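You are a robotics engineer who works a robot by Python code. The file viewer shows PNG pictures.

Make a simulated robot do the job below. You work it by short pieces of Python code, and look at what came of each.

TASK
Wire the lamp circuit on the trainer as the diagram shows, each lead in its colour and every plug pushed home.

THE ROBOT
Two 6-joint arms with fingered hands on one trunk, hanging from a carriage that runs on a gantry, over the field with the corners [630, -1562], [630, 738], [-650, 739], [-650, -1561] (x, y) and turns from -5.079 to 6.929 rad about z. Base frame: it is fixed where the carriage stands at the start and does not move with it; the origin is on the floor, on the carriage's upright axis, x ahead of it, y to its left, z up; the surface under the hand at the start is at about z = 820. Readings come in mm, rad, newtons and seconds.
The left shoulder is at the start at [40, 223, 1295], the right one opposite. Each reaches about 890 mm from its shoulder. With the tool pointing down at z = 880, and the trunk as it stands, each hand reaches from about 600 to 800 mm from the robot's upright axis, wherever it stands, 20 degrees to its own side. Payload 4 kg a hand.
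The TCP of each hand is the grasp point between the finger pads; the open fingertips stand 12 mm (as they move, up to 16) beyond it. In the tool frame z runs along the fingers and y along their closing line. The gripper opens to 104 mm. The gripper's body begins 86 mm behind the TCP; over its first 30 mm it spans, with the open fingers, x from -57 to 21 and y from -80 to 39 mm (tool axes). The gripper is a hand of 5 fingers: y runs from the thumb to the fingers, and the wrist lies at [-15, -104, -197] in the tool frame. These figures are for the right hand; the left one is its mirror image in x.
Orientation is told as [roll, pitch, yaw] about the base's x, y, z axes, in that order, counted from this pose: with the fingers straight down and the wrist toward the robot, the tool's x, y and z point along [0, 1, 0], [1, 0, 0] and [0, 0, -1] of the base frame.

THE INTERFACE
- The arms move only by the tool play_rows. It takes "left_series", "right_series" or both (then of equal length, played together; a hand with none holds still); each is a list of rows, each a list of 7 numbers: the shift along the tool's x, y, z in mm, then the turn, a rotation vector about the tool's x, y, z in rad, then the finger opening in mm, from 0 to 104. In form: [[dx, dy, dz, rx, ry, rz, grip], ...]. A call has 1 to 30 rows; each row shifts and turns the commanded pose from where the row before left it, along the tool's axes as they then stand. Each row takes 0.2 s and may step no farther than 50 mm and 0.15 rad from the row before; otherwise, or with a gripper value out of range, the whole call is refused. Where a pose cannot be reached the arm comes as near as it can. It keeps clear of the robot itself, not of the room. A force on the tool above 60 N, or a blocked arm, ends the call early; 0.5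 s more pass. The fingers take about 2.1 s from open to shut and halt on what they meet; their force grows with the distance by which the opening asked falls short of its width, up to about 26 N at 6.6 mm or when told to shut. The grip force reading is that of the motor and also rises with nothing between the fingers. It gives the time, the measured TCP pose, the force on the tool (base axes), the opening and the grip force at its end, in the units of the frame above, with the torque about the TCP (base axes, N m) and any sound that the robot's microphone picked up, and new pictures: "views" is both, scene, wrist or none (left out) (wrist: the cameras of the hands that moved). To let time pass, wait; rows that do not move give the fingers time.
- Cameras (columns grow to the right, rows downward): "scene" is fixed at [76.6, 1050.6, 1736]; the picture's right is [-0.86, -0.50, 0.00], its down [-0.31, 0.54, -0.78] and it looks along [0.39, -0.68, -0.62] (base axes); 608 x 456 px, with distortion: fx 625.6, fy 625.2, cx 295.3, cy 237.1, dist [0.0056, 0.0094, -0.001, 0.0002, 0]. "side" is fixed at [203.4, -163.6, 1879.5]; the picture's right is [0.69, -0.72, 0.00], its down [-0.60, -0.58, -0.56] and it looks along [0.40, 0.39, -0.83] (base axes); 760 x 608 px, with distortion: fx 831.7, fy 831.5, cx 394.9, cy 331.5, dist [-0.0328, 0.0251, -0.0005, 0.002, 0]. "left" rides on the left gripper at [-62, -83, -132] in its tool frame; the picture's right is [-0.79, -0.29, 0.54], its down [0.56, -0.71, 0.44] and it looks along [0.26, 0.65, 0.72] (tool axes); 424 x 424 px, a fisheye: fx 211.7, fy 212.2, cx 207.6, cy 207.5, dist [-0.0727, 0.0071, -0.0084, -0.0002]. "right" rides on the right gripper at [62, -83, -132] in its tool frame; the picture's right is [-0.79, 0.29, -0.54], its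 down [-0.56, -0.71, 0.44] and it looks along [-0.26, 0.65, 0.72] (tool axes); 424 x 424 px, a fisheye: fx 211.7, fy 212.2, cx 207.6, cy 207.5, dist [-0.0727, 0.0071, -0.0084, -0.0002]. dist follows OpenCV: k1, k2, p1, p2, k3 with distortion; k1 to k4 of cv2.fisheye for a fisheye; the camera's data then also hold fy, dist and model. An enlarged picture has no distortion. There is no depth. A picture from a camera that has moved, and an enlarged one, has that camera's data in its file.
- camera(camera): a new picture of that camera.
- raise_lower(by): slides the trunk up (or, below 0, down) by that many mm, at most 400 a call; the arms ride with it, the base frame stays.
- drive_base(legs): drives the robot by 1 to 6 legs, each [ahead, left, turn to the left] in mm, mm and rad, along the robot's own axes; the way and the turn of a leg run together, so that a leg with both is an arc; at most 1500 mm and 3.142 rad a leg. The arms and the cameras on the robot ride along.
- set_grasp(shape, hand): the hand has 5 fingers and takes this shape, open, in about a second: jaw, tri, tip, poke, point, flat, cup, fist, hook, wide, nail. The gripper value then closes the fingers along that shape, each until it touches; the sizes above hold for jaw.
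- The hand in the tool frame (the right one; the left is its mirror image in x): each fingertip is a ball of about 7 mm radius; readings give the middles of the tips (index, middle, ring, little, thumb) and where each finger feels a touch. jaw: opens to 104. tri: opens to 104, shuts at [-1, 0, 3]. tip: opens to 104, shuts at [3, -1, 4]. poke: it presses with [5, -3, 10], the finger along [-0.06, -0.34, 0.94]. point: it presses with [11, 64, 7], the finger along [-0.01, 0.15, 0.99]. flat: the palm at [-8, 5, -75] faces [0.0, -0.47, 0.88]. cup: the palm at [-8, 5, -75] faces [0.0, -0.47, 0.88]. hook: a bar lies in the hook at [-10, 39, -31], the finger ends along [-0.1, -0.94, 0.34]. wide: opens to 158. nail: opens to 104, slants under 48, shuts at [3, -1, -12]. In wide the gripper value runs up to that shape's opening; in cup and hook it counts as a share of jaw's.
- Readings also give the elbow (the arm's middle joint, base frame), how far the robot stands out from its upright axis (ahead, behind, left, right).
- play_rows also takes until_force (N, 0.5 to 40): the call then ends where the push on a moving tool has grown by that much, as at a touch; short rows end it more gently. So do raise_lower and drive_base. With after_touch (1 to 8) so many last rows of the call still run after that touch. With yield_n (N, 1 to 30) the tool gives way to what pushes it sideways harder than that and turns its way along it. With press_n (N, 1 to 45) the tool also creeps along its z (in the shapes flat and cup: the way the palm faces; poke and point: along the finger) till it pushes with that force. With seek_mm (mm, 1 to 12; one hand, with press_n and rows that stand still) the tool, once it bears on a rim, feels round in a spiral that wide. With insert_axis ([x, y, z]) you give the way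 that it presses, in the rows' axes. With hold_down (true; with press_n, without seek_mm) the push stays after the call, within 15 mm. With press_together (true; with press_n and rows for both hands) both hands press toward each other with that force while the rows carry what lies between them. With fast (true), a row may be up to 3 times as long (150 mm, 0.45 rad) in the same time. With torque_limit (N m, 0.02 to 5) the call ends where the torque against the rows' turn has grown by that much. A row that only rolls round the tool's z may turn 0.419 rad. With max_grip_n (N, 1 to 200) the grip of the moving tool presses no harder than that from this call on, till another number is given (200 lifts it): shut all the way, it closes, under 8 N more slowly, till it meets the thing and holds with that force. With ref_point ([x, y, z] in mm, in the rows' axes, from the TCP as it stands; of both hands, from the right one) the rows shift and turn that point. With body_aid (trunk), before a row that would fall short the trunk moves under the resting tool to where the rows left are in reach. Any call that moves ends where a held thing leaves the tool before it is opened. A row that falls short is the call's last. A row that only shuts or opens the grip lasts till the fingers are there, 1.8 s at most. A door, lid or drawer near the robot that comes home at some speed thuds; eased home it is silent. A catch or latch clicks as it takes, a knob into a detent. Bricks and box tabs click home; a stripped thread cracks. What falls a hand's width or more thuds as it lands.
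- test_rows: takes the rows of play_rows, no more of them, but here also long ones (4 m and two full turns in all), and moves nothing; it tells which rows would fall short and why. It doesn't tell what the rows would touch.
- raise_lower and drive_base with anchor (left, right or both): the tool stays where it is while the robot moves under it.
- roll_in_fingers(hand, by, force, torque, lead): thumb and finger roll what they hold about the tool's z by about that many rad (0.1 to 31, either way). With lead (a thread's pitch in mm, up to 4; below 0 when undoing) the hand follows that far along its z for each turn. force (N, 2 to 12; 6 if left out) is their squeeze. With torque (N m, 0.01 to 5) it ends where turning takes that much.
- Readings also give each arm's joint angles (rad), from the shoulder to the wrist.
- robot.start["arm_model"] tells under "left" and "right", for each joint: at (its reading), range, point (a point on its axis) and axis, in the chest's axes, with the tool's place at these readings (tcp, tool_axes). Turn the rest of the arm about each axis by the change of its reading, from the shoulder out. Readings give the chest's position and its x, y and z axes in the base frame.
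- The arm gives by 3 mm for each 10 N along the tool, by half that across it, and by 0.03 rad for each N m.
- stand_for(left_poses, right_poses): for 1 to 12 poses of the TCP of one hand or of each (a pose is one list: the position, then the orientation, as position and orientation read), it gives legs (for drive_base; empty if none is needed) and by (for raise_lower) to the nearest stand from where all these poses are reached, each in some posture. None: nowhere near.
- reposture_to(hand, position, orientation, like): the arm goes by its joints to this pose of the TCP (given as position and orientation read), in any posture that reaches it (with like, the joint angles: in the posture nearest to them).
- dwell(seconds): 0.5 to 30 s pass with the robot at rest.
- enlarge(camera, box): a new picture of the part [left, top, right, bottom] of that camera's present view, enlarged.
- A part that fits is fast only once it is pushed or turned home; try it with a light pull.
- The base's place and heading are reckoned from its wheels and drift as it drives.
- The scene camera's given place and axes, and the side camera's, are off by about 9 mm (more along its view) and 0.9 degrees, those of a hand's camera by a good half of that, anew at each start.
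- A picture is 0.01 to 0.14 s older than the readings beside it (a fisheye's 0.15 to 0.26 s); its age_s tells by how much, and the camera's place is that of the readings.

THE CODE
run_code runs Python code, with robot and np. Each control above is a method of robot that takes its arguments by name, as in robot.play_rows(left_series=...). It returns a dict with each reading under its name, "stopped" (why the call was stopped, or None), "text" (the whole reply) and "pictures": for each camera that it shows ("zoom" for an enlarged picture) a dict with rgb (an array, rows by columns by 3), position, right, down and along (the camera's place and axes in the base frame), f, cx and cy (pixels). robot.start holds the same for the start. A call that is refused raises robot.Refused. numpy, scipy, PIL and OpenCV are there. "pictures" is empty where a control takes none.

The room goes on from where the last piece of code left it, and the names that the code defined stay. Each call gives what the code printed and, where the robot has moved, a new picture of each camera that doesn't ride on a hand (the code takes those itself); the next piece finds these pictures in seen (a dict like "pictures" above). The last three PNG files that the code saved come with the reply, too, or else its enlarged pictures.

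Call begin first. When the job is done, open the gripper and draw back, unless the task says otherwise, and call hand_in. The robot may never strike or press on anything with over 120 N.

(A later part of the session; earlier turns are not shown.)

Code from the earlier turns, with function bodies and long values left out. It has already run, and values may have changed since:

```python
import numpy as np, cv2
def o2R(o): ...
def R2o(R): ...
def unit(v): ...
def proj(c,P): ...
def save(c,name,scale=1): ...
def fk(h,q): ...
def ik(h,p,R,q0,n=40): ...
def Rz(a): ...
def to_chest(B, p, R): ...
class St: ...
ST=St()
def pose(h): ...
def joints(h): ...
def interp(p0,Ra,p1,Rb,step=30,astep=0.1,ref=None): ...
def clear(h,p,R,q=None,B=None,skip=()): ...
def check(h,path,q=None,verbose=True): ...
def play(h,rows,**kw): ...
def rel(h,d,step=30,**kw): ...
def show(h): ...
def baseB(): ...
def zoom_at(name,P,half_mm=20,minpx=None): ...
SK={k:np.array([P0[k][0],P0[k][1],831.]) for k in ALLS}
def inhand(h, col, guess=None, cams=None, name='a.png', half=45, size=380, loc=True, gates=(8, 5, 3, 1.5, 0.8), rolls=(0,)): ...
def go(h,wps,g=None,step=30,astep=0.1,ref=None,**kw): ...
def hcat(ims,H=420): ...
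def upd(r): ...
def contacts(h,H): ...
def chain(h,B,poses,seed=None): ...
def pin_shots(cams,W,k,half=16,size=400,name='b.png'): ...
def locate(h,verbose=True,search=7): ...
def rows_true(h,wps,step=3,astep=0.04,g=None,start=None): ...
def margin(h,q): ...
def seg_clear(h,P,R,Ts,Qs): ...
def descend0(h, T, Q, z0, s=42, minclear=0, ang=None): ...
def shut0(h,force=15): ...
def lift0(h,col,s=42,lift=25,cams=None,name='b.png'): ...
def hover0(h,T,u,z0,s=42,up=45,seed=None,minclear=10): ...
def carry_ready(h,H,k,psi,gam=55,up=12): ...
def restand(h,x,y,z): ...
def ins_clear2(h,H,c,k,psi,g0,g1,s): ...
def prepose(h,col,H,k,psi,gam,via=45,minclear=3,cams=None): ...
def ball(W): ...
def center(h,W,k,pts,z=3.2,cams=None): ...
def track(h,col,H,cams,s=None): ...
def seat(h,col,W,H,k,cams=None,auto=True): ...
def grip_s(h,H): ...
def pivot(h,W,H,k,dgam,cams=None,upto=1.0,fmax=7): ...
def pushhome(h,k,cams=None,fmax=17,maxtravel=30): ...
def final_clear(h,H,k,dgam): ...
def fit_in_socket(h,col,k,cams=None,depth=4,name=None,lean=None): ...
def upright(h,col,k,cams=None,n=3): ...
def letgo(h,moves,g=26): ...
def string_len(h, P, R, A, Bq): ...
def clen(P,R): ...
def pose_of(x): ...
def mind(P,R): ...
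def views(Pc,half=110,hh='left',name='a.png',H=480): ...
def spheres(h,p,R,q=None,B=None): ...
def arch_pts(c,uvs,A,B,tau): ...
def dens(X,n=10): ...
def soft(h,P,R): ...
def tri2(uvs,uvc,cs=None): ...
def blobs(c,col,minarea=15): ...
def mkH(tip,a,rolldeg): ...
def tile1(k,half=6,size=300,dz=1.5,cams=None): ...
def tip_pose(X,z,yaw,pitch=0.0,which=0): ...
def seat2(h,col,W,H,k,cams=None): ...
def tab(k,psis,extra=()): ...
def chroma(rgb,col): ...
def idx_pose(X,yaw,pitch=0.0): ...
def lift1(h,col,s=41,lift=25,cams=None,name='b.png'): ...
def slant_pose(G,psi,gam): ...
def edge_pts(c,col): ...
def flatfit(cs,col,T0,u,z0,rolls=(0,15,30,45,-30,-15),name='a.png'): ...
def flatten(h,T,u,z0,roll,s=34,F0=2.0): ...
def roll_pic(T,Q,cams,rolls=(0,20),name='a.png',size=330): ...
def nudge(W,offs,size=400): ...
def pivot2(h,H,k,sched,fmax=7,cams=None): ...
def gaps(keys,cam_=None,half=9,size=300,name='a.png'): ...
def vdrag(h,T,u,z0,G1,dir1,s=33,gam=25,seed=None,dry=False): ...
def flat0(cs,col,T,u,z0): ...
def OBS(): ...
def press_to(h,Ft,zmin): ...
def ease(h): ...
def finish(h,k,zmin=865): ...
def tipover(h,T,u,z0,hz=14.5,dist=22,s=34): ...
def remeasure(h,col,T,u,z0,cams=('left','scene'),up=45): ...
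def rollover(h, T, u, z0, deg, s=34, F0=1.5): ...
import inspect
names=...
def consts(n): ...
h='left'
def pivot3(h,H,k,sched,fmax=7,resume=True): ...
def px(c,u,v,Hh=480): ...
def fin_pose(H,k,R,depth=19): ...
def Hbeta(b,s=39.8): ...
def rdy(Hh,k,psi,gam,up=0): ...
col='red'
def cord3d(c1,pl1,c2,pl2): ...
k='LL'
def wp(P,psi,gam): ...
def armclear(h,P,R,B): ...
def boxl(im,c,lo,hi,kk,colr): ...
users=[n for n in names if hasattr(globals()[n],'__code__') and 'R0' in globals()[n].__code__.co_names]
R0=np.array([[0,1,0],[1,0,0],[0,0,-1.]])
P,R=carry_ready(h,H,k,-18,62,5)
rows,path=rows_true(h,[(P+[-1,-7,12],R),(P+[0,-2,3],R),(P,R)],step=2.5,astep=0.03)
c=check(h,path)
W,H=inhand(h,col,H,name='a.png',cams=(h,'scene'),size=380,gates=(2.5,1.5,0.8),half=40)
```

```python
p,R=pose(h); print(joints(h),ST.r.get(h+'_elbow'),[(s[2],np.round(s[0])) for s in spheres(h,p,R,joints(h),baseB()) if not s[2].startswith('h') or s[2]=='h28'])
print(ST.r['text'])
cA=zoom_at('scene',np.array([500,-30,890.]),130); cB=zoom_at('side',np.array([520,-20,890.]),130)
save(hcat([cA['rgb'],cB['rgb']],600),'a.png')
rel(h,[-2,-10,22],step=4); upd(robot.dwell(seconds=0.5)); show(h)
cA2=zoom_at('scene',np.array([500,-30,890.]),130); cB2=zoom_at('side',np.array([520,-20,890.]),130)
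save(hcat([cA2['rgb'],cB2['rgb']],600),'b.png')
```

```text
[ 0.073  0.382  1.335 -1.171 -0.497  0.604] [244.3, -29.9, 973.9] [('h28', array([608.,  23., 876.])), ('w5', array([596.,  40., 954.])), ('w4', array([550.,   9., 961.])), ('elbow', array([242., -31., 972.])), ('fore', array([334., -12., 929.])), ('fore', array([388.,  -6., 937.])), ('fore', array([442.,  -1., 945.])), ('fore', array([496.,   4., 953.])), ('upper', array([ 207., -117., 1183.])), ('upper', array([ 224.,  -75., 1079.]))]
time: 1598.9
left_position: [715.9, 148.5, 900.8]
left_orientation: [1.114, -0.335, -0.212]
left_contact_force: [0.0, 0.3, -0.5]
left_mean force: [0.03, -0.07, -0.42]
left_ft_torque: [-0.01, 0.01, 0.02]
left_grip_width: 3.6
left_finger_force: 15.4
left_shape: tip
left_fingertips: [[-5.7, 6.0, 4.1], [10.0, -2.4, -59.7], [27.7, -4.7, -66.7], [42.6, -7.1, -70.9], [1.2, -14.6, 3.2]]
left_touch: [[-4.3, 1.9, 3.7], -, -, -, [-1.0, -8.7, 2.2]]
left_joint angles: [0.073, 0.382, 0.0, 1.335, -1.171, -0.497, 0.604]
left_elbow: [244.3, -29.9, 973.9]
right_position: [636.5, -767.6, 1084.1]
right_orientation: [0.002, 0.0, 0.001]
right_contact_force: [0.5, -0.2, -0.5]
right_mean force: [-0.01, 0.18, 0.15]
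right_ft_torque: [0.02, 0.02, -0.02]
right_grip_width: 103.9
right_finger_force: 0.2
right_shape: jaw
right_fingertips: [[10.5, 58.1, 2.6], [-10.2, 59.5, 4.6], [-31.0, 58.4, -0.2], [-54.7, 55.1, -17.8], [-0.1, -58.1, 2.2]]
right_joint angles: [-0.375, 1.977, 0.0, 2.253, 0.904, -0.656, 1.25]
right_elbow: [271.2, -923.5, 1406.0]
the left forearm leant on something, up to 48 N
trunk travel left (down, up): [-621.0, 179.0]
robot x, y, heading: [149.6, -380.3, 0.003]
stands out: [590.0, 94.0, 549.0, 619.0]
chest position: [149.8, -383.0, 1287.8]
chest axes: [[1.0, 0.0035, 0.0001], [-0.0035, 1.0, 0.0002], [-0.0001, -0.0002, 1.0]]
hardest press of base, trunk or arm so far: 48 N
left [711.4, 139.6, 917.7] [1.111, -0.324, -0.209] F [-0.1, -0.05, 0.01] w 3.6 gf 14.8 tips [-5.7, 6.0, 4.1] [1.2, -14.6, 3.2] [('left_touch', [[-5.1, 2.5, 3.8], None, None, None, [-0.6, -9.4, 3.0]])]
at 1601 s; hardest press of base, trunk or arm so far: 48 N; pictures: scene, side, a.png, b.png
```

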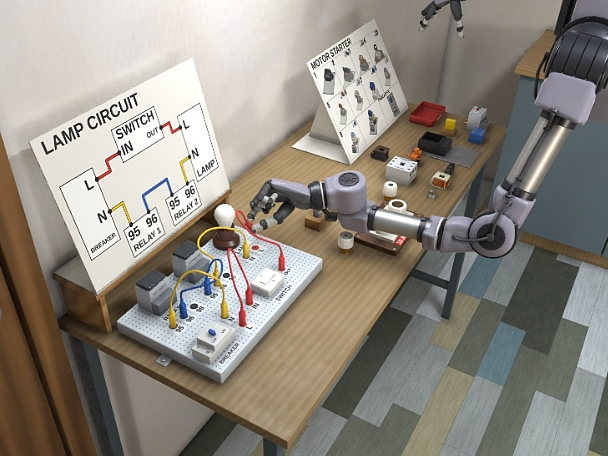

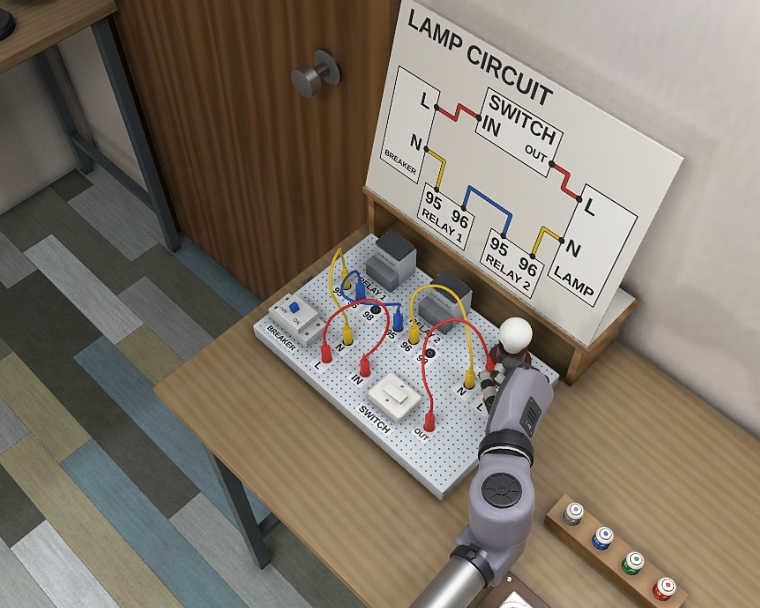

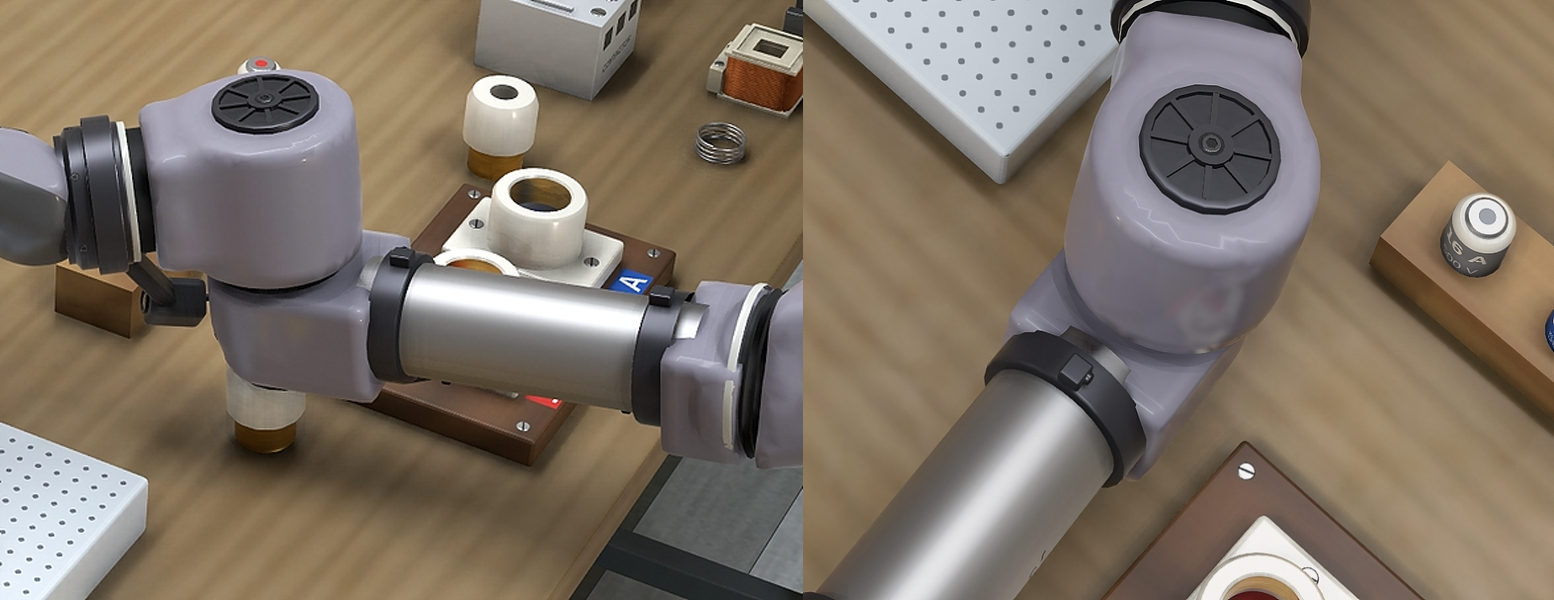

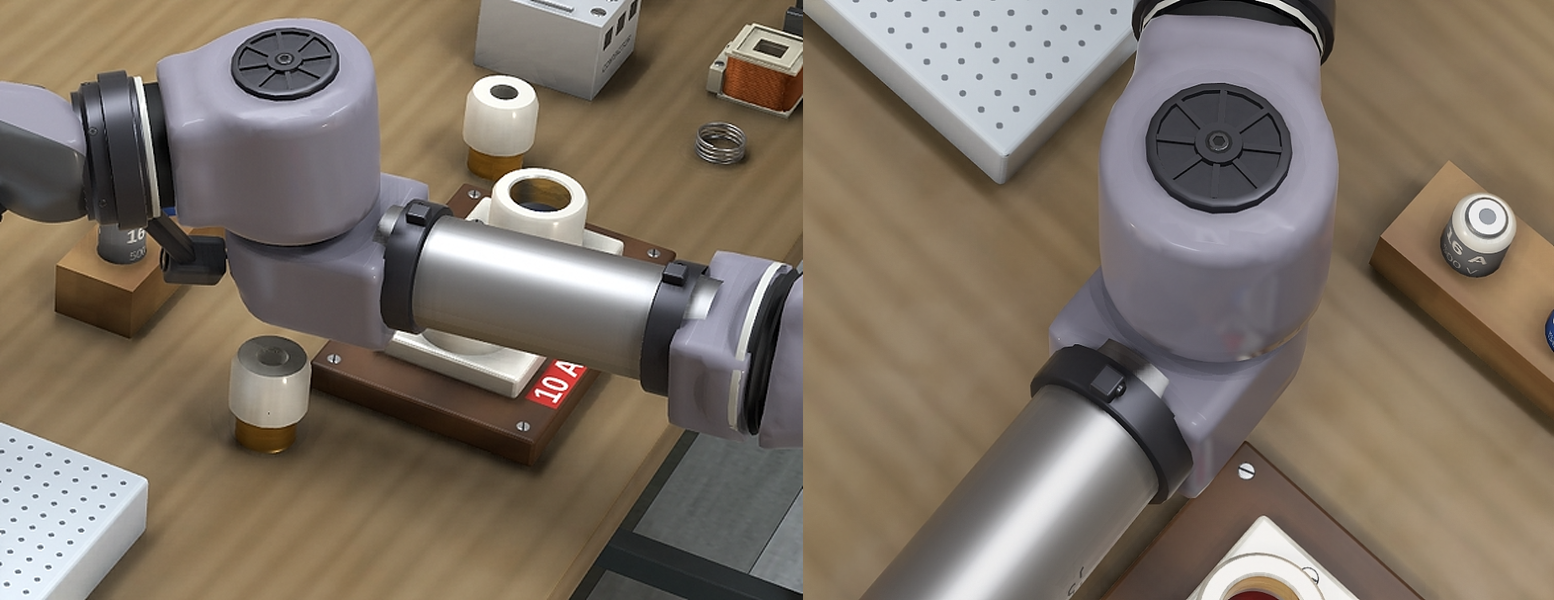

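```python
AM=robot.start['arm_model']['left']; print(AM)
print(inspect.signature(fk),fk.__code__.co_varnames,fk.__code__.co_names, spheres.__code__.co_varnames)
print('leant' in ST.r['text'])
```

```text
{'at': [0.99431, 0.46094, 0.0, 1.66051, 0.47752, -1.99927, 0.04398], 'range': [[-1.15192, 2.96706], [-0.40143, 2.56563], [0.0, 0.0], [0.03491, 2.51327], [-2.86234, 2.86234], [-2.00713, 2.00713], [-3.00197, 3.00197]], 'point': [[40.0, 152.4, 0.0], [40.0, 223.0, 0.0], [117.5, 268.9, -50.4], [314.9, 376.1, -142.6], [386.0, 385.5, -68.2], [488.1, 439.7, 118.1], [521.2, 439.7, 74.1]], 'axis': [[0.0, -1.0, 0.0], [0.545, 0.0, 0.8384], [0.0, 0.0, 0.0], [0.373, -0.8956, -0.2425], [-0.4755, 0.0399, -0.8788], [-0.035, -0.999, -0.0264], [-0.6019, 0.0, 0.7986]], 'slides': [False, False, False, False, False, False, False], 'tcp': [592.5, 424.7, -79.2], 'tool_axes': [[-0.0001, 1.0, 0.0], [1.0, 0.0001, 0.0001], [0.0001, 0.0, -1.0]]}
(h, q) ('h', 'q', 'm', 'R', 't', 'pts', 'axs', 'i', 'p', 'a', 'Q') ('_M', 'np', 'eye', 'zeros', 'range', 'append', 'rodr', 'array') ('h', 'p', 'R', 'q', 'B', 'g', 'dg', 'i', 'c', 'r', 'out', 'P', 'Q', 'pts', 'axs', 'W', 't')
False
at 1601 s; hardest press of base, trunk or arm so far: 48 N; pictures: none, as the robot has not moved
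```

```python
spheres_old=spheres
def spheres(h,p,R,q=None,B=None):
    out=[s for s in spheres_old(h,p,R,q,B) if s[2]!='fore']
    if q is not None:
        B=baseB() if B is None else B
        P_,Q_,pts,axs=fk(h,q); Wd=lambda x:Rz(B[2])@np.array(x)+np.array([B[0],B[1],B[3]])
        a5=np.array(axs[4]); a4=np.array(axs[3]); w=np.array(pts[4]); e=np.array(pts[3]); t=(e-w)@a5; hs=w+t*a5
        out+=[(Wd(hs),44,'hous'),(Wd(hs+unit(e-hs)*25),44,'hous'),(Wd(w+0.5*t*a5),48,'hous')]
        out+=[(Wd(e+(hs-e)*f_),38 if f_>0.2 else 48,'fore') for f_ in (0,0.15,0.3,0.45,0.6,0.75)]
    return out
p,R=pose(h); S=spheres(h,p,R,joints(h),baseB()); print([(s[2],np.round(s[0])) for s in S if s[2] in('hous','fore','w4')])
ims=[]
for c in (cA2,cB2):
    im=c['rgb'].copy()
    for c_,r_,n_ in S:
        if n_ in('hous','fore','w4','w5','h28'):
            uv=proj(c,c_); rr=c['f']*r_/np.linalg.norm(c_-np.array(c['position'])); cv2.circle(im,(int(uv[0]),int(uv[1])),int(rr),(0,255,0),1,cv2.LINE_AA)
    ims.append(im)
save(hcat(ims,600),'a.png'); print(clear(h,p,R,joints(h),baseB())[:4])
qq=np.array([0.073,0.382,1.335,-1.171,-0.497,0.604]); print('at contact',clear(h,np.array([715.9,148.5,900.8]),o2R([1.114,-0.335,-0.212]),qq,baseB())[:3])
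```

```text
[('w4', array([548.,   0., 980.])), ('hous', array([544., -10., 918.])), ('hous', array([519., -11., 920.])), ('hous', array([546.,  -5., 949.])), ('fore', array([335., -22., 933.])), ('fore', array([366., -20., 931.])), ('fore', array([398., -18., 929.])), ('fore', array([429., -16., 926.])), ('fore', array([460., -15., 924.])), ('fore', array([492., -13., 922.]))]
[(-9.7, 'stuff', 'hous'), (3.9, 'roll', 'hous'), (15.3, 'plugLN', 'h7'), (19.5, 'lamp', 'h1')]
at contact [(-15.2, 'roll', 'hous'), (-6.7, 'stuff', 'hous'), (4.6, 'plugLN', 'h7')]
at 1601 s; hardest press of base, trunk or arm so far: 48 N; pictures: a.png
```

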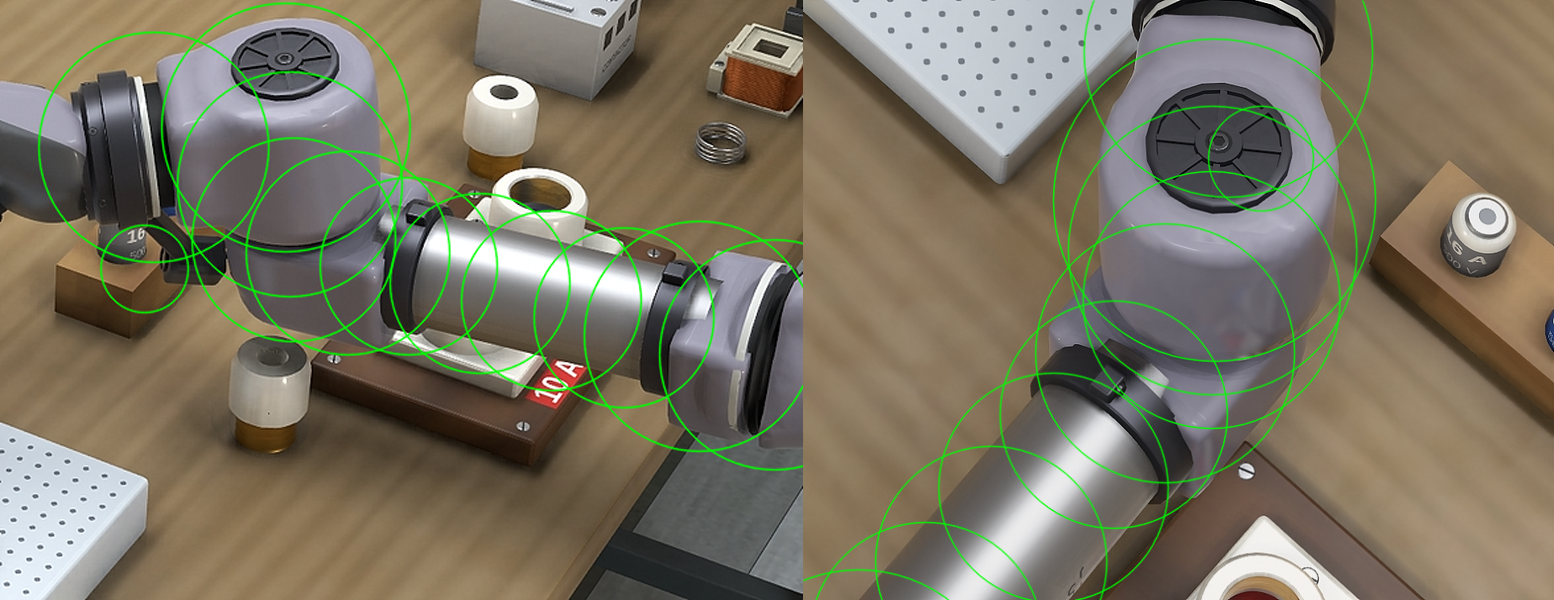

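```python
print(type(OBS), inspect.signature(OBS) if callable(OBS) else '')
OBS_old=OBS
NEWB=[('fplate',(430,-230,820),(550,-33,840)),('fbase',(448,-230,820),(534,-55,882)),('frack',(630,-300,820),(700,-25,886)),('stuff',(420,-900,820),(900,-170,890))]
def OBS(): return [o for o in OBS_old() if o[0]!='stuff']+NEWB
c=zoom_at('scene',np.array([560,-70,840.]),130); c_s=zoom_at('side',np.array([580,-50,840.]),130); ims=[]
for cc in (c,c_s):
    im=cc['rgb'].copy()
    for nm,lo,hi in NEWB[:3]+[('roll',(528,-15,820),(566,25,870))]: boxl(im,cc,lo,hi,1,(0,255,0))
    ims.append(im)
save(hcat(ims,600),'a.png')
spheres_old2=spheres
def spheres(h,p,R,q=None,B=None):
    out=spheres_old2(h,p,R,q,B); c28=[s for s in out if s[2]=='h28']
    if c28 and h=='left': out.append((c28[0][0]-20*R@np.array([0.26,0.65,0.72]),17,'h29'))
    return out
def seqclear(B,poses):
    q=joints(h); worst=(1e9,); qs=[]
    for P,R in poses:
        q,ok=ik(h,*to_chest(B,P,R),q); qs.append(q)
        if not ok: return (-99,),qs
        cl=[x for x in clear(h,P,R,q,B,) if x[2] not in('h7','h0','h1','h2','h3')]
        if cl and cl[0][0]<worst[0]: worst=cl[0]
    return worst,qs
res=[]
for psi in (-30,-24,-18,-12,-6):
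    ps=[carry_ready(h,H,k,psi,60,0),fin_pose(H,k,carry_ready(h,H,k,psi,56,0)[1],5),fin_pose(H,k,carry_ready(h,H,k,psi,48,0)[1],20)]
    for x in (110,155):
        for y in (-500,-450,-400,-350,-300):
            for z in (1140,1180,1220,1260):
                B=(x,y,0,z); w,qs=seqclear(B,ps)
                if w[0]>-5: res.append((w,psi,B,round(min(abs(q[4]) for q in qs),2),round(min(margin(h,q) for q in qs),2),np.round(qs[0],2)))
res.sort(key=lambda r:-r[0][0])
for r in res[:25]: print(r)
```

```text
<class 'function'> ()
at 1601 s; hardest press of base, trunk or arm so far: 48 N; pictures: a.png
```

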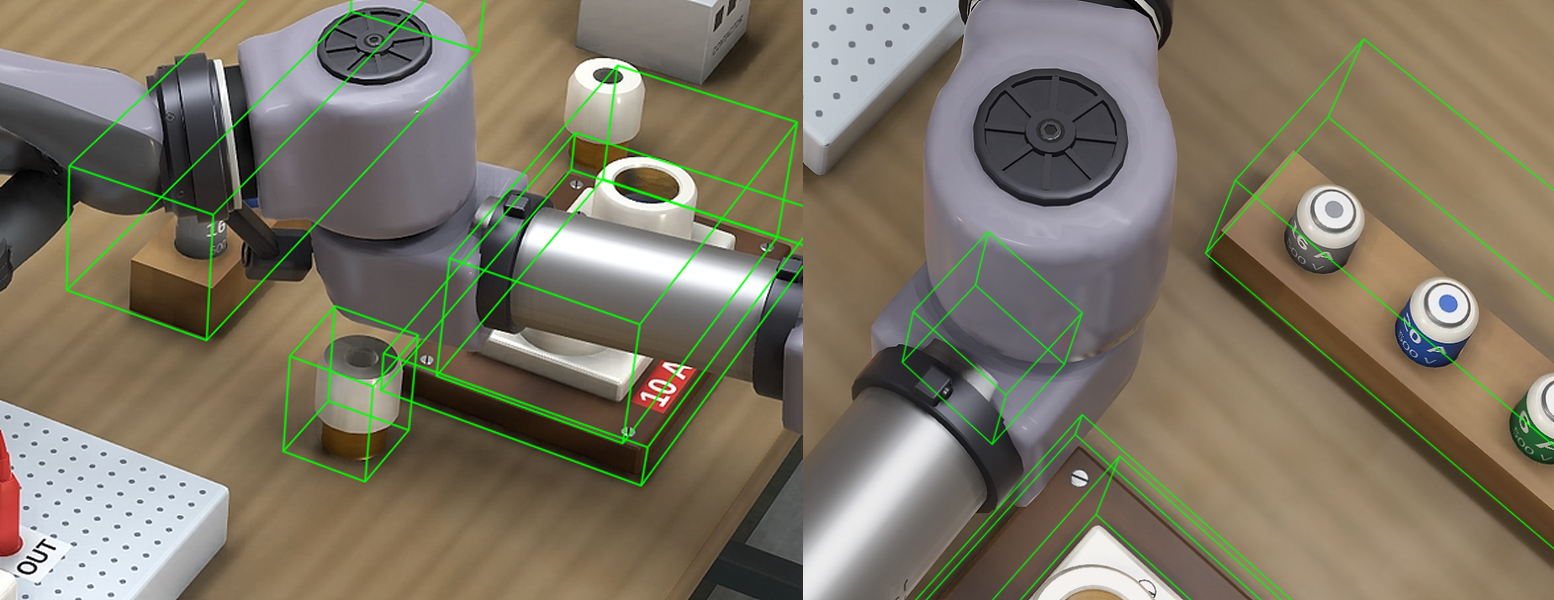

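```python
import itertools, time
t0=time.time(); res=[]
for psi in (-48,-40,-32,-24,-12,0):
  for gam in (58,):
    ps=[carry_ready(h,H,k,psi,gam,0),fin_pose(H,k,carry_ready(h,H,k,psi,46,0)[1],20)]
    print(psi,gam,[clear(h,*x)[:3] for x in ps])
    best=[]
    for x,y,z in itertools.product((100,155),(-560,-480,-400,-320,-240,-160),(1120,1170,1220,1280)):
        B=(x,y,0,z); w,qs=seqclear(B,ps)
        if w[0]>-50: best.append((w,psi,B,round(min(abs(q[4]) for q in qs),2),round(min(margin(h,q) for q in qs),2),np.round(qs[0],2)))
    best.sort(key=lambda r:-r[0][0])
    for r in best[:4]: print('   ',r)
print(time.time()-t0)
```

```text
-48 58 [[(6.4, 'plugLN', 'h7'), (10.1, 'board', 'h28'), (16.7, 'lampbase', 'h0')], [(14.0, 'board', 'h0'), (19.3, 'plugLN', 'h7'), (26.6, 'lampbase', 'h0')]]
    ((10.1, 'board', 'h28'), -48, (100, -560, 0, 1120), np.float64(0.43), np.float64(1.16), array([ 0.33,  1.01,  1.29,  1.37, -0.43, -1.42]))
    ((10.1, 'board', 'h28'), -48, (100, -560, 0, 1170), np.float64(0.41), np.float64(1.1), array([ 0.34,  0.95,  1.19,  1.52, -0.41, -1.65]))
    ((10.1, 'board', 'h28'), -48, (100, -560, 0, 1220), np.float64(0.57), np.float64(0.54), array([ 0.48,  0.77,  0.58, -0.84,  0.57,  0.4 ]))
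    ((10.1, 'board', 'h28'), -48, (100, -480, 0, 1120), np.float64(0.4), np.float64(0.91), array([ 0.18,  0.93,  1.56,  0.79, -0.4 , -0.85]))
-40 58 [[(5.3, 'plugLN', 'h7'), (16.6, 'board', 'h28'), (16.7, 'lampbase', 'h0')], [(14.0, 'board', 'h0'), (20.2, 'plugLN', 'h7'), (22.3, 'roll', 'h28')]]
    ((16.6, 'board', 'h28'), -40, (100, -560, 0, 1120), np.float64(0.38), np.float64(1.08), array([ 0.31,  0.93,  1.34,  0.85, -0.38, -0.95]))
    ((16.6, 'board', 'h28'), -40, (100, -560, 0, 1170), np.float64(0.32), np.float64(1.02), array([ 0.31,  0.87,  1.25,  0.93, -0.32, -1.11]))
    ((16.6, 'board', 'h28'), -40, (100, -560, 0, 1220), np.float64(0.34), np.float64(0.69), array([ 0.4 ,  0.76,  0.73, -0.84,  0.34,  0.48]))
    ((16.6, 'board', 'h28'), -40, (100, -480, 0, 1120), np.float64(0.46), np.float64(0.9), array([ 0.2 ,  0.84,  1.56,  0.4 , -0.46, -0.55]))
-32 58 [[(1.8, 'roll', 'h29'), (4.7, 'plugLN', 'h7'), (17.0, 'lamp', 'h1')], [(11.1, 'roll', 'h28'), (14.0, 'board', 'h0'), (21.1, 'plugLN', 'h7')]]
    ((1.8, 'roll', 'h29'), -32, (100, -560, 0, 1120), np.float64(0.41), np.float64(1.0), array([ 0.33,  0.85,  1.33,  0.41, -0.41, -0.59]))
    ((1.8, 'roll', 'h29'), -32, (100, -560, 0, 1170), np.float64(0.31), np.float64(0.93), array([ 0.32,  0.78,  1.23,  0.39, -0.31, -0.64]))
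    ((1.8, 'roll', 'h29'), -32, (100, -560, 0, 1220), np.float64(0.15), np.float64(0.78), array([ 0.37,  0.74,  0.81, -0.94,  0.15,  0.61]))
    ((1.8, 'roll', 'h29'), -32, (100, -560, 0, 1280), np.float64(0.2), np.float64(0.59), array([ 0.45,  0.62,  0.65, -0.42,  0.2 , -0.04]))
-24 58 [[(-5.4, 'roll', 'h29'), (4.3, 'plugLN', 'h7'), (15.0, 'lamp', 'h1')], [(13.6, 'roll', 'h29'), (14.0, 'board', 'h0'), (21.6, 'lampbase', 'h0')]]
    ((-5.4, 'roll', 'h29'), -24, (100, -560, 0, 1120), np.float64(0.48), np.float64(0.93), array([ 0.37,  0.78,  1.29,  0.08, -0.48, -0.34]))
    ((-5.4, 'roll', 'h29'), -24, (100, -560, 0, 1170), np.float64(0.35), np.float64(0.87), array([ 0.35,  0.72,  1.17, -0.03, -0.35, -0.27]))
    ((-5.4, 'roll', 'h29'), -24, (100, -560, 0, 1220), np.float64(0.18), np.float64(0.81), array([ 0.37,  0.66,  0.99, -0.25, -0.18, -0.11]))
    ((-5.4, 'roll', 'h29'), -24, (100, -480, 0, 1120), np.float64(0.65), np.float64(0.82), array([ 0.3 ,  0.67,  1.51, -0.11, -0.65, -0.22]))
-12 58 [[(4.4, 'plugLN', 'h7'), (13.4, 'lamp', 'h1'), (15.9, 'lamp', 'h2')], [(10.9, 'frack', 'h28'), (14.0, 'board', 'h0'), (19.3, 'lampbase', 'h0')]]
    ((6.6, 'roll', 'hous'), -12, (100, -560, 0, 1280), np.float64(0.19), np.float64(0.57), array([ 0.48,  0.63,  0.6 , -1.63, -0.19,  1.26]))
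    ((-3.8, 'roll', 'hous'), -12, (100, -160, 0, 1220), np.float64(0.8), np.float64(-0.11), array([ 0.27, -0.21,  1.41, -1.34, -0.8 ,  0.18]))
    ((-4.1, 'roll', 'hous'), -12, (155, -480, 0, 1220), np.float64(0.63), np.float64(0.74), array([ 0.12,  0.59,  1.41, -0.63, -0.63,  0.3 ]))
    ((-4.3, 'roll', 'hous'), -12, (155, -560, 0, 1280), np.float64(0.29), np.float64(0.79), array([ 0.22,  0.66,  0.92, -1.12, -0.29,  0.88]))
0 58 [[(-12.4, 'frack', 'h29'), (5.2, 'plugLN', 'h7'), (10.6, 'lamp', 'h3')], [(-6.3, 'frack', 'h28'), (14.0, 'board', 'h0'), (16.2, 'lampbase', 'h1')]]
    ((-12.4, 'frack', 'h29'), 0, (100, -560, 0, 1220), np.float64(0.53), np.float64(0.68), array([ 0.52,  0.54,  0.81, -0.92, -0.53,  0.5 ]))
    ((-12.4, 'frack', 'h29'), 0, (100, -560, 0, 1280), np.float64(0.42), np.float64(0.48), array([ 0.58,  0.53,  0.51, -1.39, -0.42,  0.99]))
    ((-12.4, 'frack', 'h29'), 0, (100, -480, 0, 1220), np.float64(0.72), np.float64(0.56), array([ 0.43,  0.42,  1.07, -0.89, -0.72,  0.38]))
    ((-12.4, 'frack', 'h29'), 0, (100, -480, 0, 1280), np.float64(0.62), np.float64(0.53), array([ 0.44,  0.4 ,  0.85, -1.15, -0.62,  0.67]))
1.6690001487731934
at 1601 s; hardest press of base, trunk or arm so far: 48 N; pictures: none, as the robot has not moved
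```

```python
def armc(B,poses):
    q=joints(h); worst=(1e9,); qs=[]; O=OBS()
    for P,R in poses:
        q,ok=ik(h,*to_chest(B,P,R),q); qs.append(q)
        if not ok: return (-99,),qs
        for c_,r_,n_ in spheres(h,P,R,q,B):
            if n_[0]=='h' and n_!='hous': continue
            for nm,lo,hi in O:
                d=np.linalg.norm(np.maximum(0,np.maximum(np.array(lo)-c_,c_-np.array(hi))))-r_
                if d<worst[0]: worst=(round(float(d),1),nm,n_)
    return worst,qs
psi=-40
ps=[carry_ready(h,H,k,psi,59,30),carry_ready(h,H,k,psi,59,0),fin_pose(H,k,carry_ready(h,H,k,psi,57,0)[1],5),fin_pose(H,k,carry_ready(h,H,k,psi,50,0)[1],20)]
print([clear(h,*x)[:3] for x in ps])
best=[]
for x,y,z in itertools.product((100,155),(-480,-440,-400,-360,-320,-280,-240),(1150,1190,1230,1270)):
    B=(x,y,0,z); w,qs=armc(B,ps)
    if w[0]>8: best.append((round(min(abs(q[4]) for q in qs),2),w,B,round(min(margin(h,q) for q in qs),2),np.round(qs[1],2)))
best.sort(key=lambda r:-r[0])
for r in best[:20]: print(r)
```

```text
[[(9.5, 'plugLN', 'h7'), (17.6, 'lamp', 'h0'), (21.6, 'lamp', 'h1')], [(5.8, 'plugLN', 'h7'), (14.9, 'board', 'h28'), (17.2, 'lampbase', 'h0')], [(8.5, 'roll', 'h29'), (20.7, 'plugLN', 'h7'), (28.2, 'board', 'h0')], [(12.8, 'roll', 'h29'), (13.7, 'board', 'h0'), (20.4, 'plugLN', 'h7')]]
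(np.float64(0.67), (10.3, 'table', 'fore'), (100, -320, 0, 1150), np.float64(0.54), array([ 0.18,  0.41,  1.8 , -0.06, -0.67, -0.53]))
(np.float64(0.67), (13.3, 'table', 'fore'), (155, -320, 0, 1150), np.float64(0.47), array([-0.02,  0.53,  1.97, -0.13, -0.67, -0.34]))
(np.float64(0.65), (12.4, 'table', 'fore'), (155, -240, 0, 1190), np.float64(0.26), array([ 0.  ,  0.16,  1.96, -0.28, -0.65, -0.58]))
(np.float64(0.62), (17.3, 'table', 'fore'), (100, -240, 0, 1190), np.float64(0.24), array([ 0.16,  0.13,  1.78, -0.27, -0.62, -0.62]))
(np.float64(0.62), (19.5, 'table', 'fore'), (155, -280, 0, 1190), np.float64(0.44), array([-0.02,  0.32,  1.93, -0.23, -0.62, -0.45]))
(np.float64(0.6), (20.8, 'roll', 'hous'), (100, -360, 0, 1150), np.float64(0.68), array([ 0.17,  0.53,  1.75,  0.02, -0.6 , -0.48]))
(np.float64(0.59), (21.8, 'table', 'fore'), (100, -280, 0, 1190), np.float64(0.38), array([ 0.15,  0.26,  1.76, -0.19, -0.59, -0.56]))
(np.float64(0.58), (9.4, 'roll', 'hous'), (155, -360, 0, 1150), np.float64(0.54), array([-0.05,  0.69,  1.9 , -0.11, -0.58, -0.19]))
(np.float64(0.55), (22.2, 'roll', 'hous'), (100, -320, 0, 1190), np.float64(0.51), array([ 0.15,  0.38,  1.71, -0.12, -0.55, -0.51]))
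(np.float64(0.55), (13.6, 'roll', 'hous'), (155, -320, 0, 1190), np.float64(0.56), array([-0.04,  0.47,  1.88, -0.2 , -0.55, -0.32]))
(np.float64(0.52), (19.8, 'roll', 'hous'), (100, -400, 0, 1150), np.float64(0.76), array([ 0.16,  0.64,  1.68,  0.1 , -0.52, -0.46]))
(np.float64(0.52), (21.8, 'roll', 'hous'), (155, -240, 0, 1230), np.float64(0.25), array([-0.03,  0.15,  1.85, -0.36, -0.52, -0.5 ]))
(np.float64(0.49), (20.3, 'roll', 'hous'), (100, -360, 0, 1190), np.float64(0.63), array([ 0.14,  0.49,  1.66, -0.04, -0.49, -0.47]))
(np.float64(0.49), (23.8, 'roll', 'hous'), (100, -240, 0, 1230), np.float64(0.23), array([ 0.13,  0.12,  1.68, -0.35, -0.49, -0.54]))
(np.float64(0.48), (16.3, 'roll', 'hous'), (155, -280, 0, 1230), np.float64(0.41), array([-0.05,  0.29,  1.82, -0.32, -0.48, -0.38]))
(np.float64(0.47), (21.6, 'roll', 'hous'), (100, -280, 0, 1230), np.float64(0.36), array([ 0.13,  0.24,  1.65, -0.27, -0.47, -0.49]))
(np.float64(0.47), (9.3, 'roll', 'hous'), (155, -360, 0, 1190), np.float64(0.62), array([-0.07,  0.61,  1.8 , -0.19, -0.47, -0.19]))
(np.float64(0.45), (20.8, 'roll', 'hous'), (100, -440, 0, 1150), np.float64(0.84), array([ 0.17,  0.72,  1.59,  0.2 , -0.45, -0.48]))
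(np.float64(0.43), (11.6, 'roll', 'hous'), (155, -320, 0, 1230), np.float64(0.56), array([-0.06,  0.43,  1.76, -0.3 , -0.43, -0.26]))
(np.float64(0.42), (19.9, 'roll', 'hous'), (100, -400, 0, 1190), np.float64(0.73), array([ 0.14,  0.58,  1.59,  0.04, -0.42, -0.46]))
at 1601 s; hardest press of base, trunk or arm so far: 48 N; pictures: none, as the robot has not moved
```

```python
rel(h,[-8,-8,38],step=5); p,R=pose(h); print(p)
Pa,Ra=carry_ready(h,H,k,-42,59,55); Pa=Pa+[-10,-12,0]; print(np.round(Pa),np.round(R2o(Ra),2))
for B in [baseB(),(125,-365,0,1288),(100,-350,0,1288),(100,-350,0,1240),(100,-350,0,1190)]:
    w,qs=armc(B,[(p,R)]); print(np.round(B),w,np.round(qs[0],2))
print(armc((100,-350,0,1190),interp(p,R,Pa,Ra,8))[0],[clear(h,*x)[0] for x in interp(p,R,Pa,Ra,8)][::3])
```

```text
[702.8 130.8 953.6]
[706. 132. 944.] [ 1.04 -0.31 -0.63]
[ 150. -383.    0. 1288.] (34.1, 'fbase', 'hous') [ 0.04  0.36  1.59 -0.88 -0.63  0.24]
[ 125 -365    0 1288] (33.7, 'fbase', 'hous') [ 0.12  0.29  1.52 -0.92 -0.62  0.2 ]
[ 100 -350    0 1288] (33.7, 'fbase', 'hous') [ 0.19  0.24  1.44 -0.98 -0.61  0.2 ]
[ 100 -350    0 1240] (19.5, 'fbase', 'fore') [ 0.23  0.24  1.58 -0.8  -0.71 -0.02]
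[ 100 -350    0 1190] (4.3, 'fbase', 'fore') [ 0.28  0.24  1.69 -0.67 -0.82 -0.2 ]
(15.4, 'fbase', 'fore') [(31.9, 'lamp', 'h0'), (31.6, 'lamp', 'h0')]
at 1603 s; hardest press of base, trunk or arm so far: 48 N; pictures: scene, side
```

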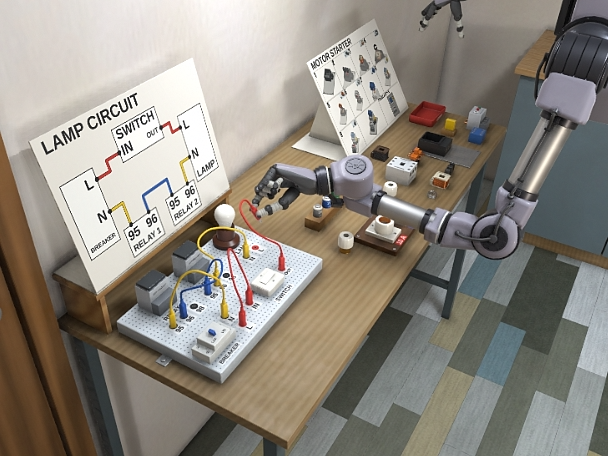

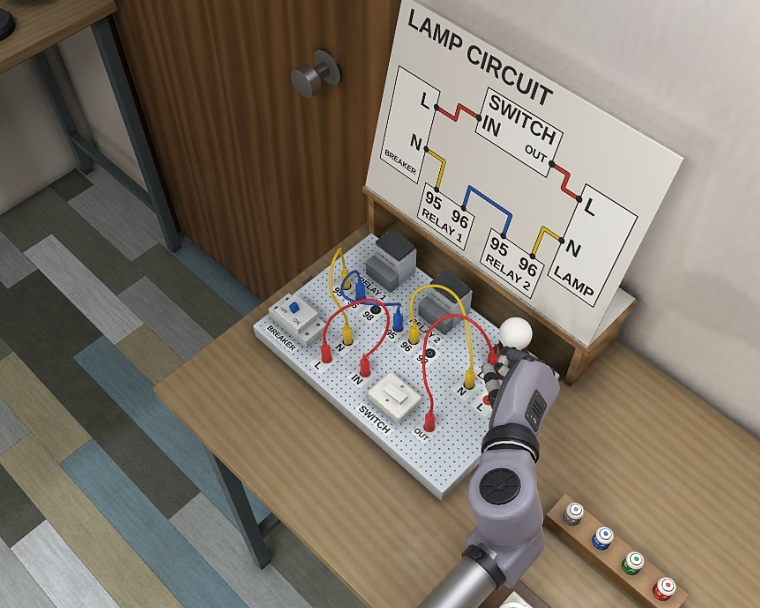

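```python
restand(h,100,-350,1262)
go(h,[(Pa,Ra)],step=5,astep=0.04,minclear=15,until_force=4); p,R=pose(h)
for z in (1262,1225,1190): w,qs=armc((100,-350,0,z),[(p,R)]); print(z,w,np.round(qs[0],2)); assert w[0]>15
restand(h,baseB()[0],baseB()[1],1190); show(h); print('leant' in ST.r['text'],ST.r['right_position'])
W,H=inhand(h,col,H,name='b.png',cams=(h,'scene'),size=380,gates=(5,3,1.5,0.8),half=40); contacts(h,H); print(ball(W)-SK[k])
views([600,80,900],170,hh=None)
```

```text
stand [ 100.2   -349.9      0.003 1264.7  ]
check: fails 0 margin 0.39 jump 0.09 clear (30.7, 'fbase', 'fore') q [ 0.09  0.45  1.68 -0.02 -0.43 -0.52]
1262 (76.8, 'roll', 'hous') [ 0.08  0.47  1.69 -0.02 -0.43 -0.5 ]
1225 (76.9, 'roll', 'hous') [ 0.1   0.51  1.78  0.03 -0.53 -0.5 ]
1190 (69.2, 'table', 'fore') [ 0.12  0.56  1.85  0.07 -0.63 -0.5 ]
stand [  98.9   -351.2      0.003 1188.1  ]
left [705.9, 133.8, 944.0] [1.045, -0.315, -0.629] F [0.6, -0.6, -0.1] w 3.6 gf 14.9 tips [-5.7, 6.0, 4.1] [0.9, -14.7, 2.7] [('left_touch', [[-4.6, 2.2, 4.0], None, None, None, [-0.8, -9.3, 3.1]])]
False [586.0, -733.9, 985.3]
locate n 3 cost 1.4 cam err [ 0.8 -1.2  0.4] tcp err [-0.9 -2.3 -0. ]
fit tip [694.7 121.3 904.2] axis [-0.288 -0.408 -0.866] n [90, 85] rms [0.44, 0.23] off [ 0.1  0.1 -0.  -0.1] 
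in tool: tip [-39.3 -14.6   6.2] axis [-0.965 -0.262 -0.018] grip at s=38.2 off axis 3.5 world tip [694.7 121.3 904.2] [-0.288 -0.408 -0.866]
plug frame:  index c[-37.8  11.2   2.5] t[-37.8   7.2   2.7] thumb c[-38.7 -10.5   4.4] t[-38.5  -4.9   3.9] gf 14.9
[ -9.242 -13.285  56.131]
at 1611 s; hardest press of base, trunk or arm so far: 48 N; pictures: scene, side, b.png, a.png
```

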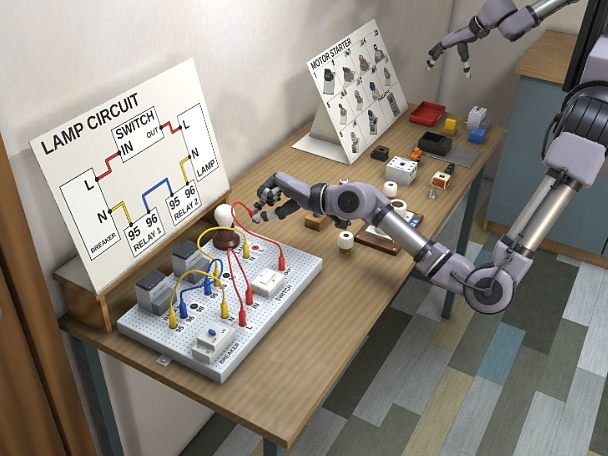

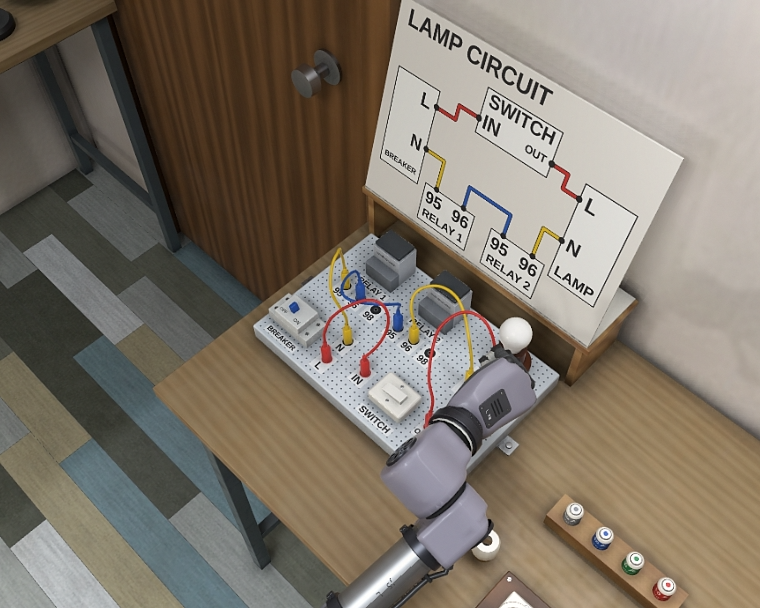

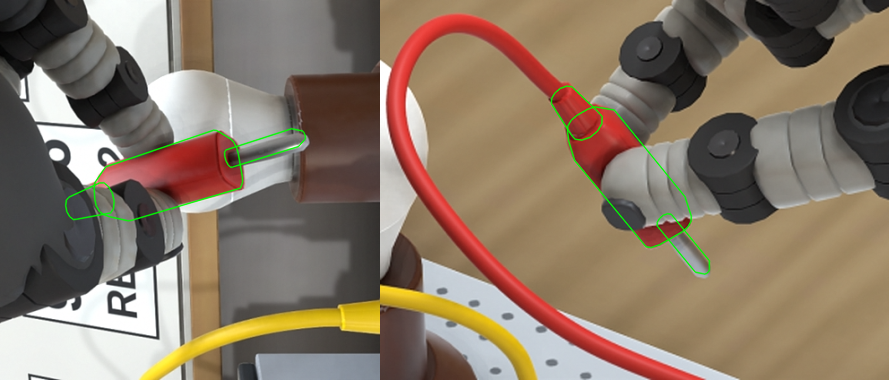

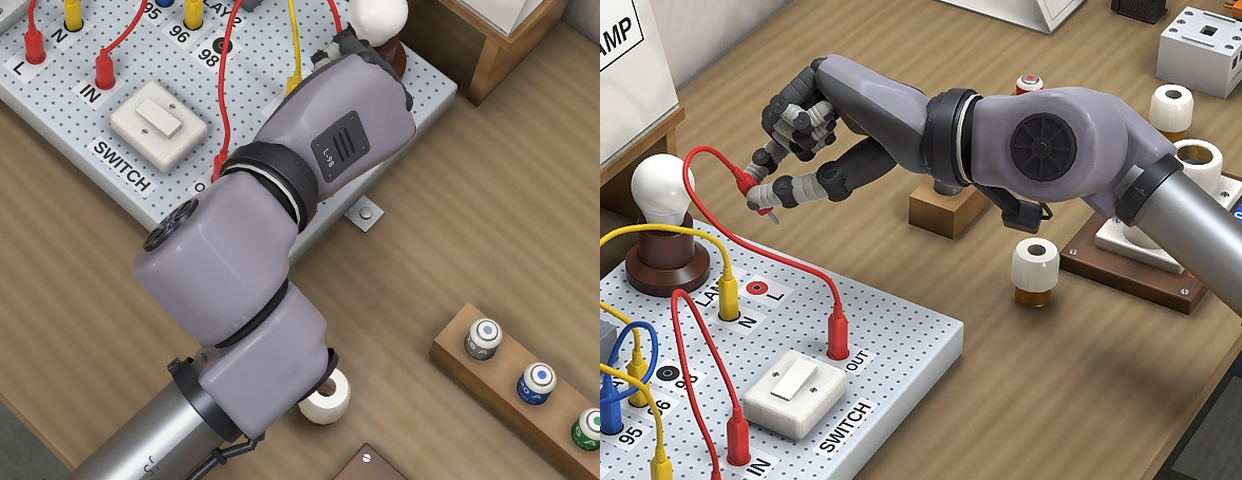

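```python
play_old=play
def play(*a_,**kw):
    r=play_old(*a_,**kw)
    t_=ST.r['text']
    if 'leant' in t_ or 'struck' in t_: raise RuntimeError([l for l in t_.split('\n') if 'leant' in l or 'struck' in l])
    return r
P,R=carry_ready(h,H,k,-41,59,5); print(clear(h,P,R)[:4], armc(baseB(),[(P,R)])[0])
rows,path=rows_true(h,[(P+[-2,-6,13],R)],step=3,astep=0.03); c=check(h,path); assert c[0]==0 and c[3][0]>6
play(h,rows,until_force=3); upd(robot.dwell(seconds=0.5)); show(h); print(P+[-2,-6,13])
locate(h); views([600,80,880],150,hh=None)
```

```text
[(5.5, 'plugLN', 'h7'), (17.2, 'lamp', 'h0'), (19.8, 'board', 'h28'), (20.6, 'lampbase', 'h0')] (41.4, 'roll', 'hous')
check: fails 0 margin 0.66 jump 0.01 clear (11.5, 'plugLN', 'h7') q [ 0.16  0.51  1.75  0.12 -0.61 -0.62]
left [716.4, 140.7, 906.0] [1.025, -0.256, -0.629] F [-0.33, 0.16, 0.04] w 3.6 gf 15.3 tips [-5.7, 6.0, 4.1] [0.9, -14.7, 2.7] [('left_touch', [[-4.4, 2.9, 3.6], None, None, None, [-0.7, -9.1, 2.7]])]
[715.078 138.752 907.17 ]
locate n 3 cost 0.7 cam err [-0.  -0.6 -0.2] tcp err [-0.7 -1.7  1.2]
at 1614 s; hardest press of base, trunk or arm so far: 48 N; pictures: scene, side, a.png
```

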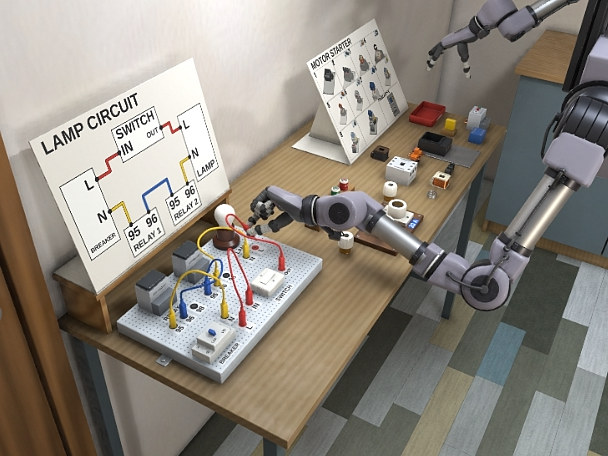

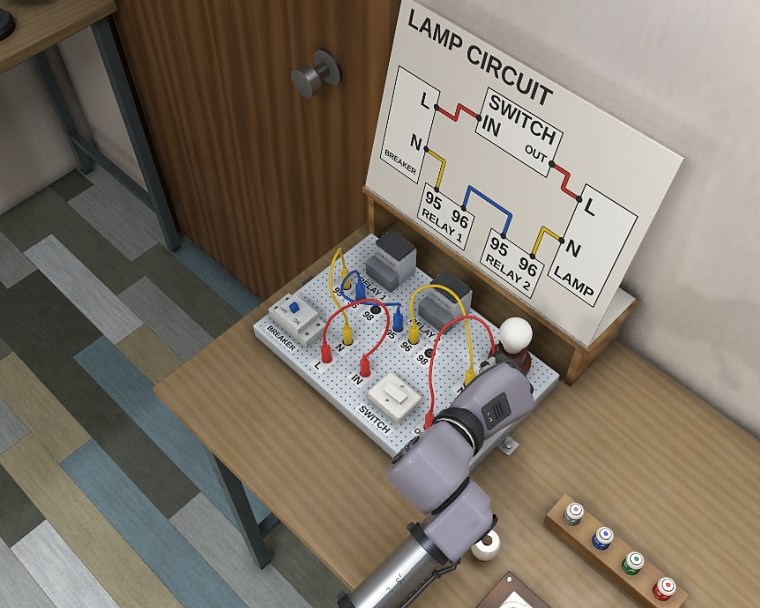

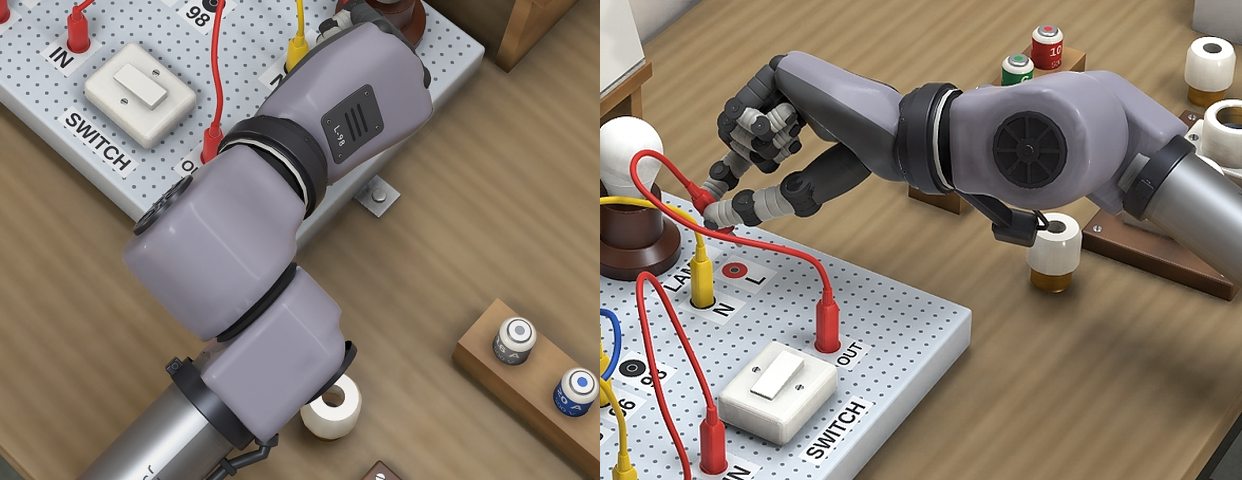

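```python
rows,path=rows_true(h,[(P+[0,-2,3],R),(P,R)],step=2.5,astep=0.03); c=check(h,path); assert c[0]==0 and c[3][0]>4
play(h,rows,until_force=3); upd(robot.dwell(seconds=0.5)); show(h)
W,H=inhand(h,col,H,name='a.png',cams=(h,'scene'),size=380,gates=(2.5,1.5,0.8),half=40); contacts(h,H); print(ball(W)-SK[k])
pin_shots((h,'scene'),W,k,half=12)
```

```text
check: fails 0 margin 0.66 jump 0.01 clear (5.5, 'plugLN', 'h7') q [ 0.16  0.51  1.71  0.13 -0.56 -0.63]
left [717.4, 145.6, 893.8] [1.029, -0.264, -0.64] F [0.3, -0.34, -0.32] w 3.6 gf 14.9 tips [-5.7, 6.0, 4.1] [0.9, -14.7, 2.7] [('left_touch', [[-4.9, 1.6, 4.5], None, None, None, [-1.3, -9.4, 3.8]])]
locate n 2 cost 1.6 cam err [ 0.2 -1.8 -0.2] tcp err [-0.6 -0.3  0.9]
fit tip [703.5 136.4 855.2] axis [-0.352 -0.379 -0.856] n [90, 90] rms [0.38, 0.32] off [-0.  -0.  -0.   0.1] 
in tool: tip [-39.3 -15.4   6. ] axis [-0.961 -0.276 -0.023] grip at s=38.4 off axis 3.5 world tip [703.5 136.4 855.2] [-0.352 -0.379 -0.856]
plug frame:  index c[-38.1  11.3   2.8] t[-37.7   6.9   2.4] thumb c[-38.7 -10.4   4.1] t[-38.1  -4.7   3. ] gf 14.9
[-0.281  1.697  7.065]
at 1617 s; hardest press of base, trunk or arm so far: 48 N; pictures: scene, side, a.png, b.png
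```

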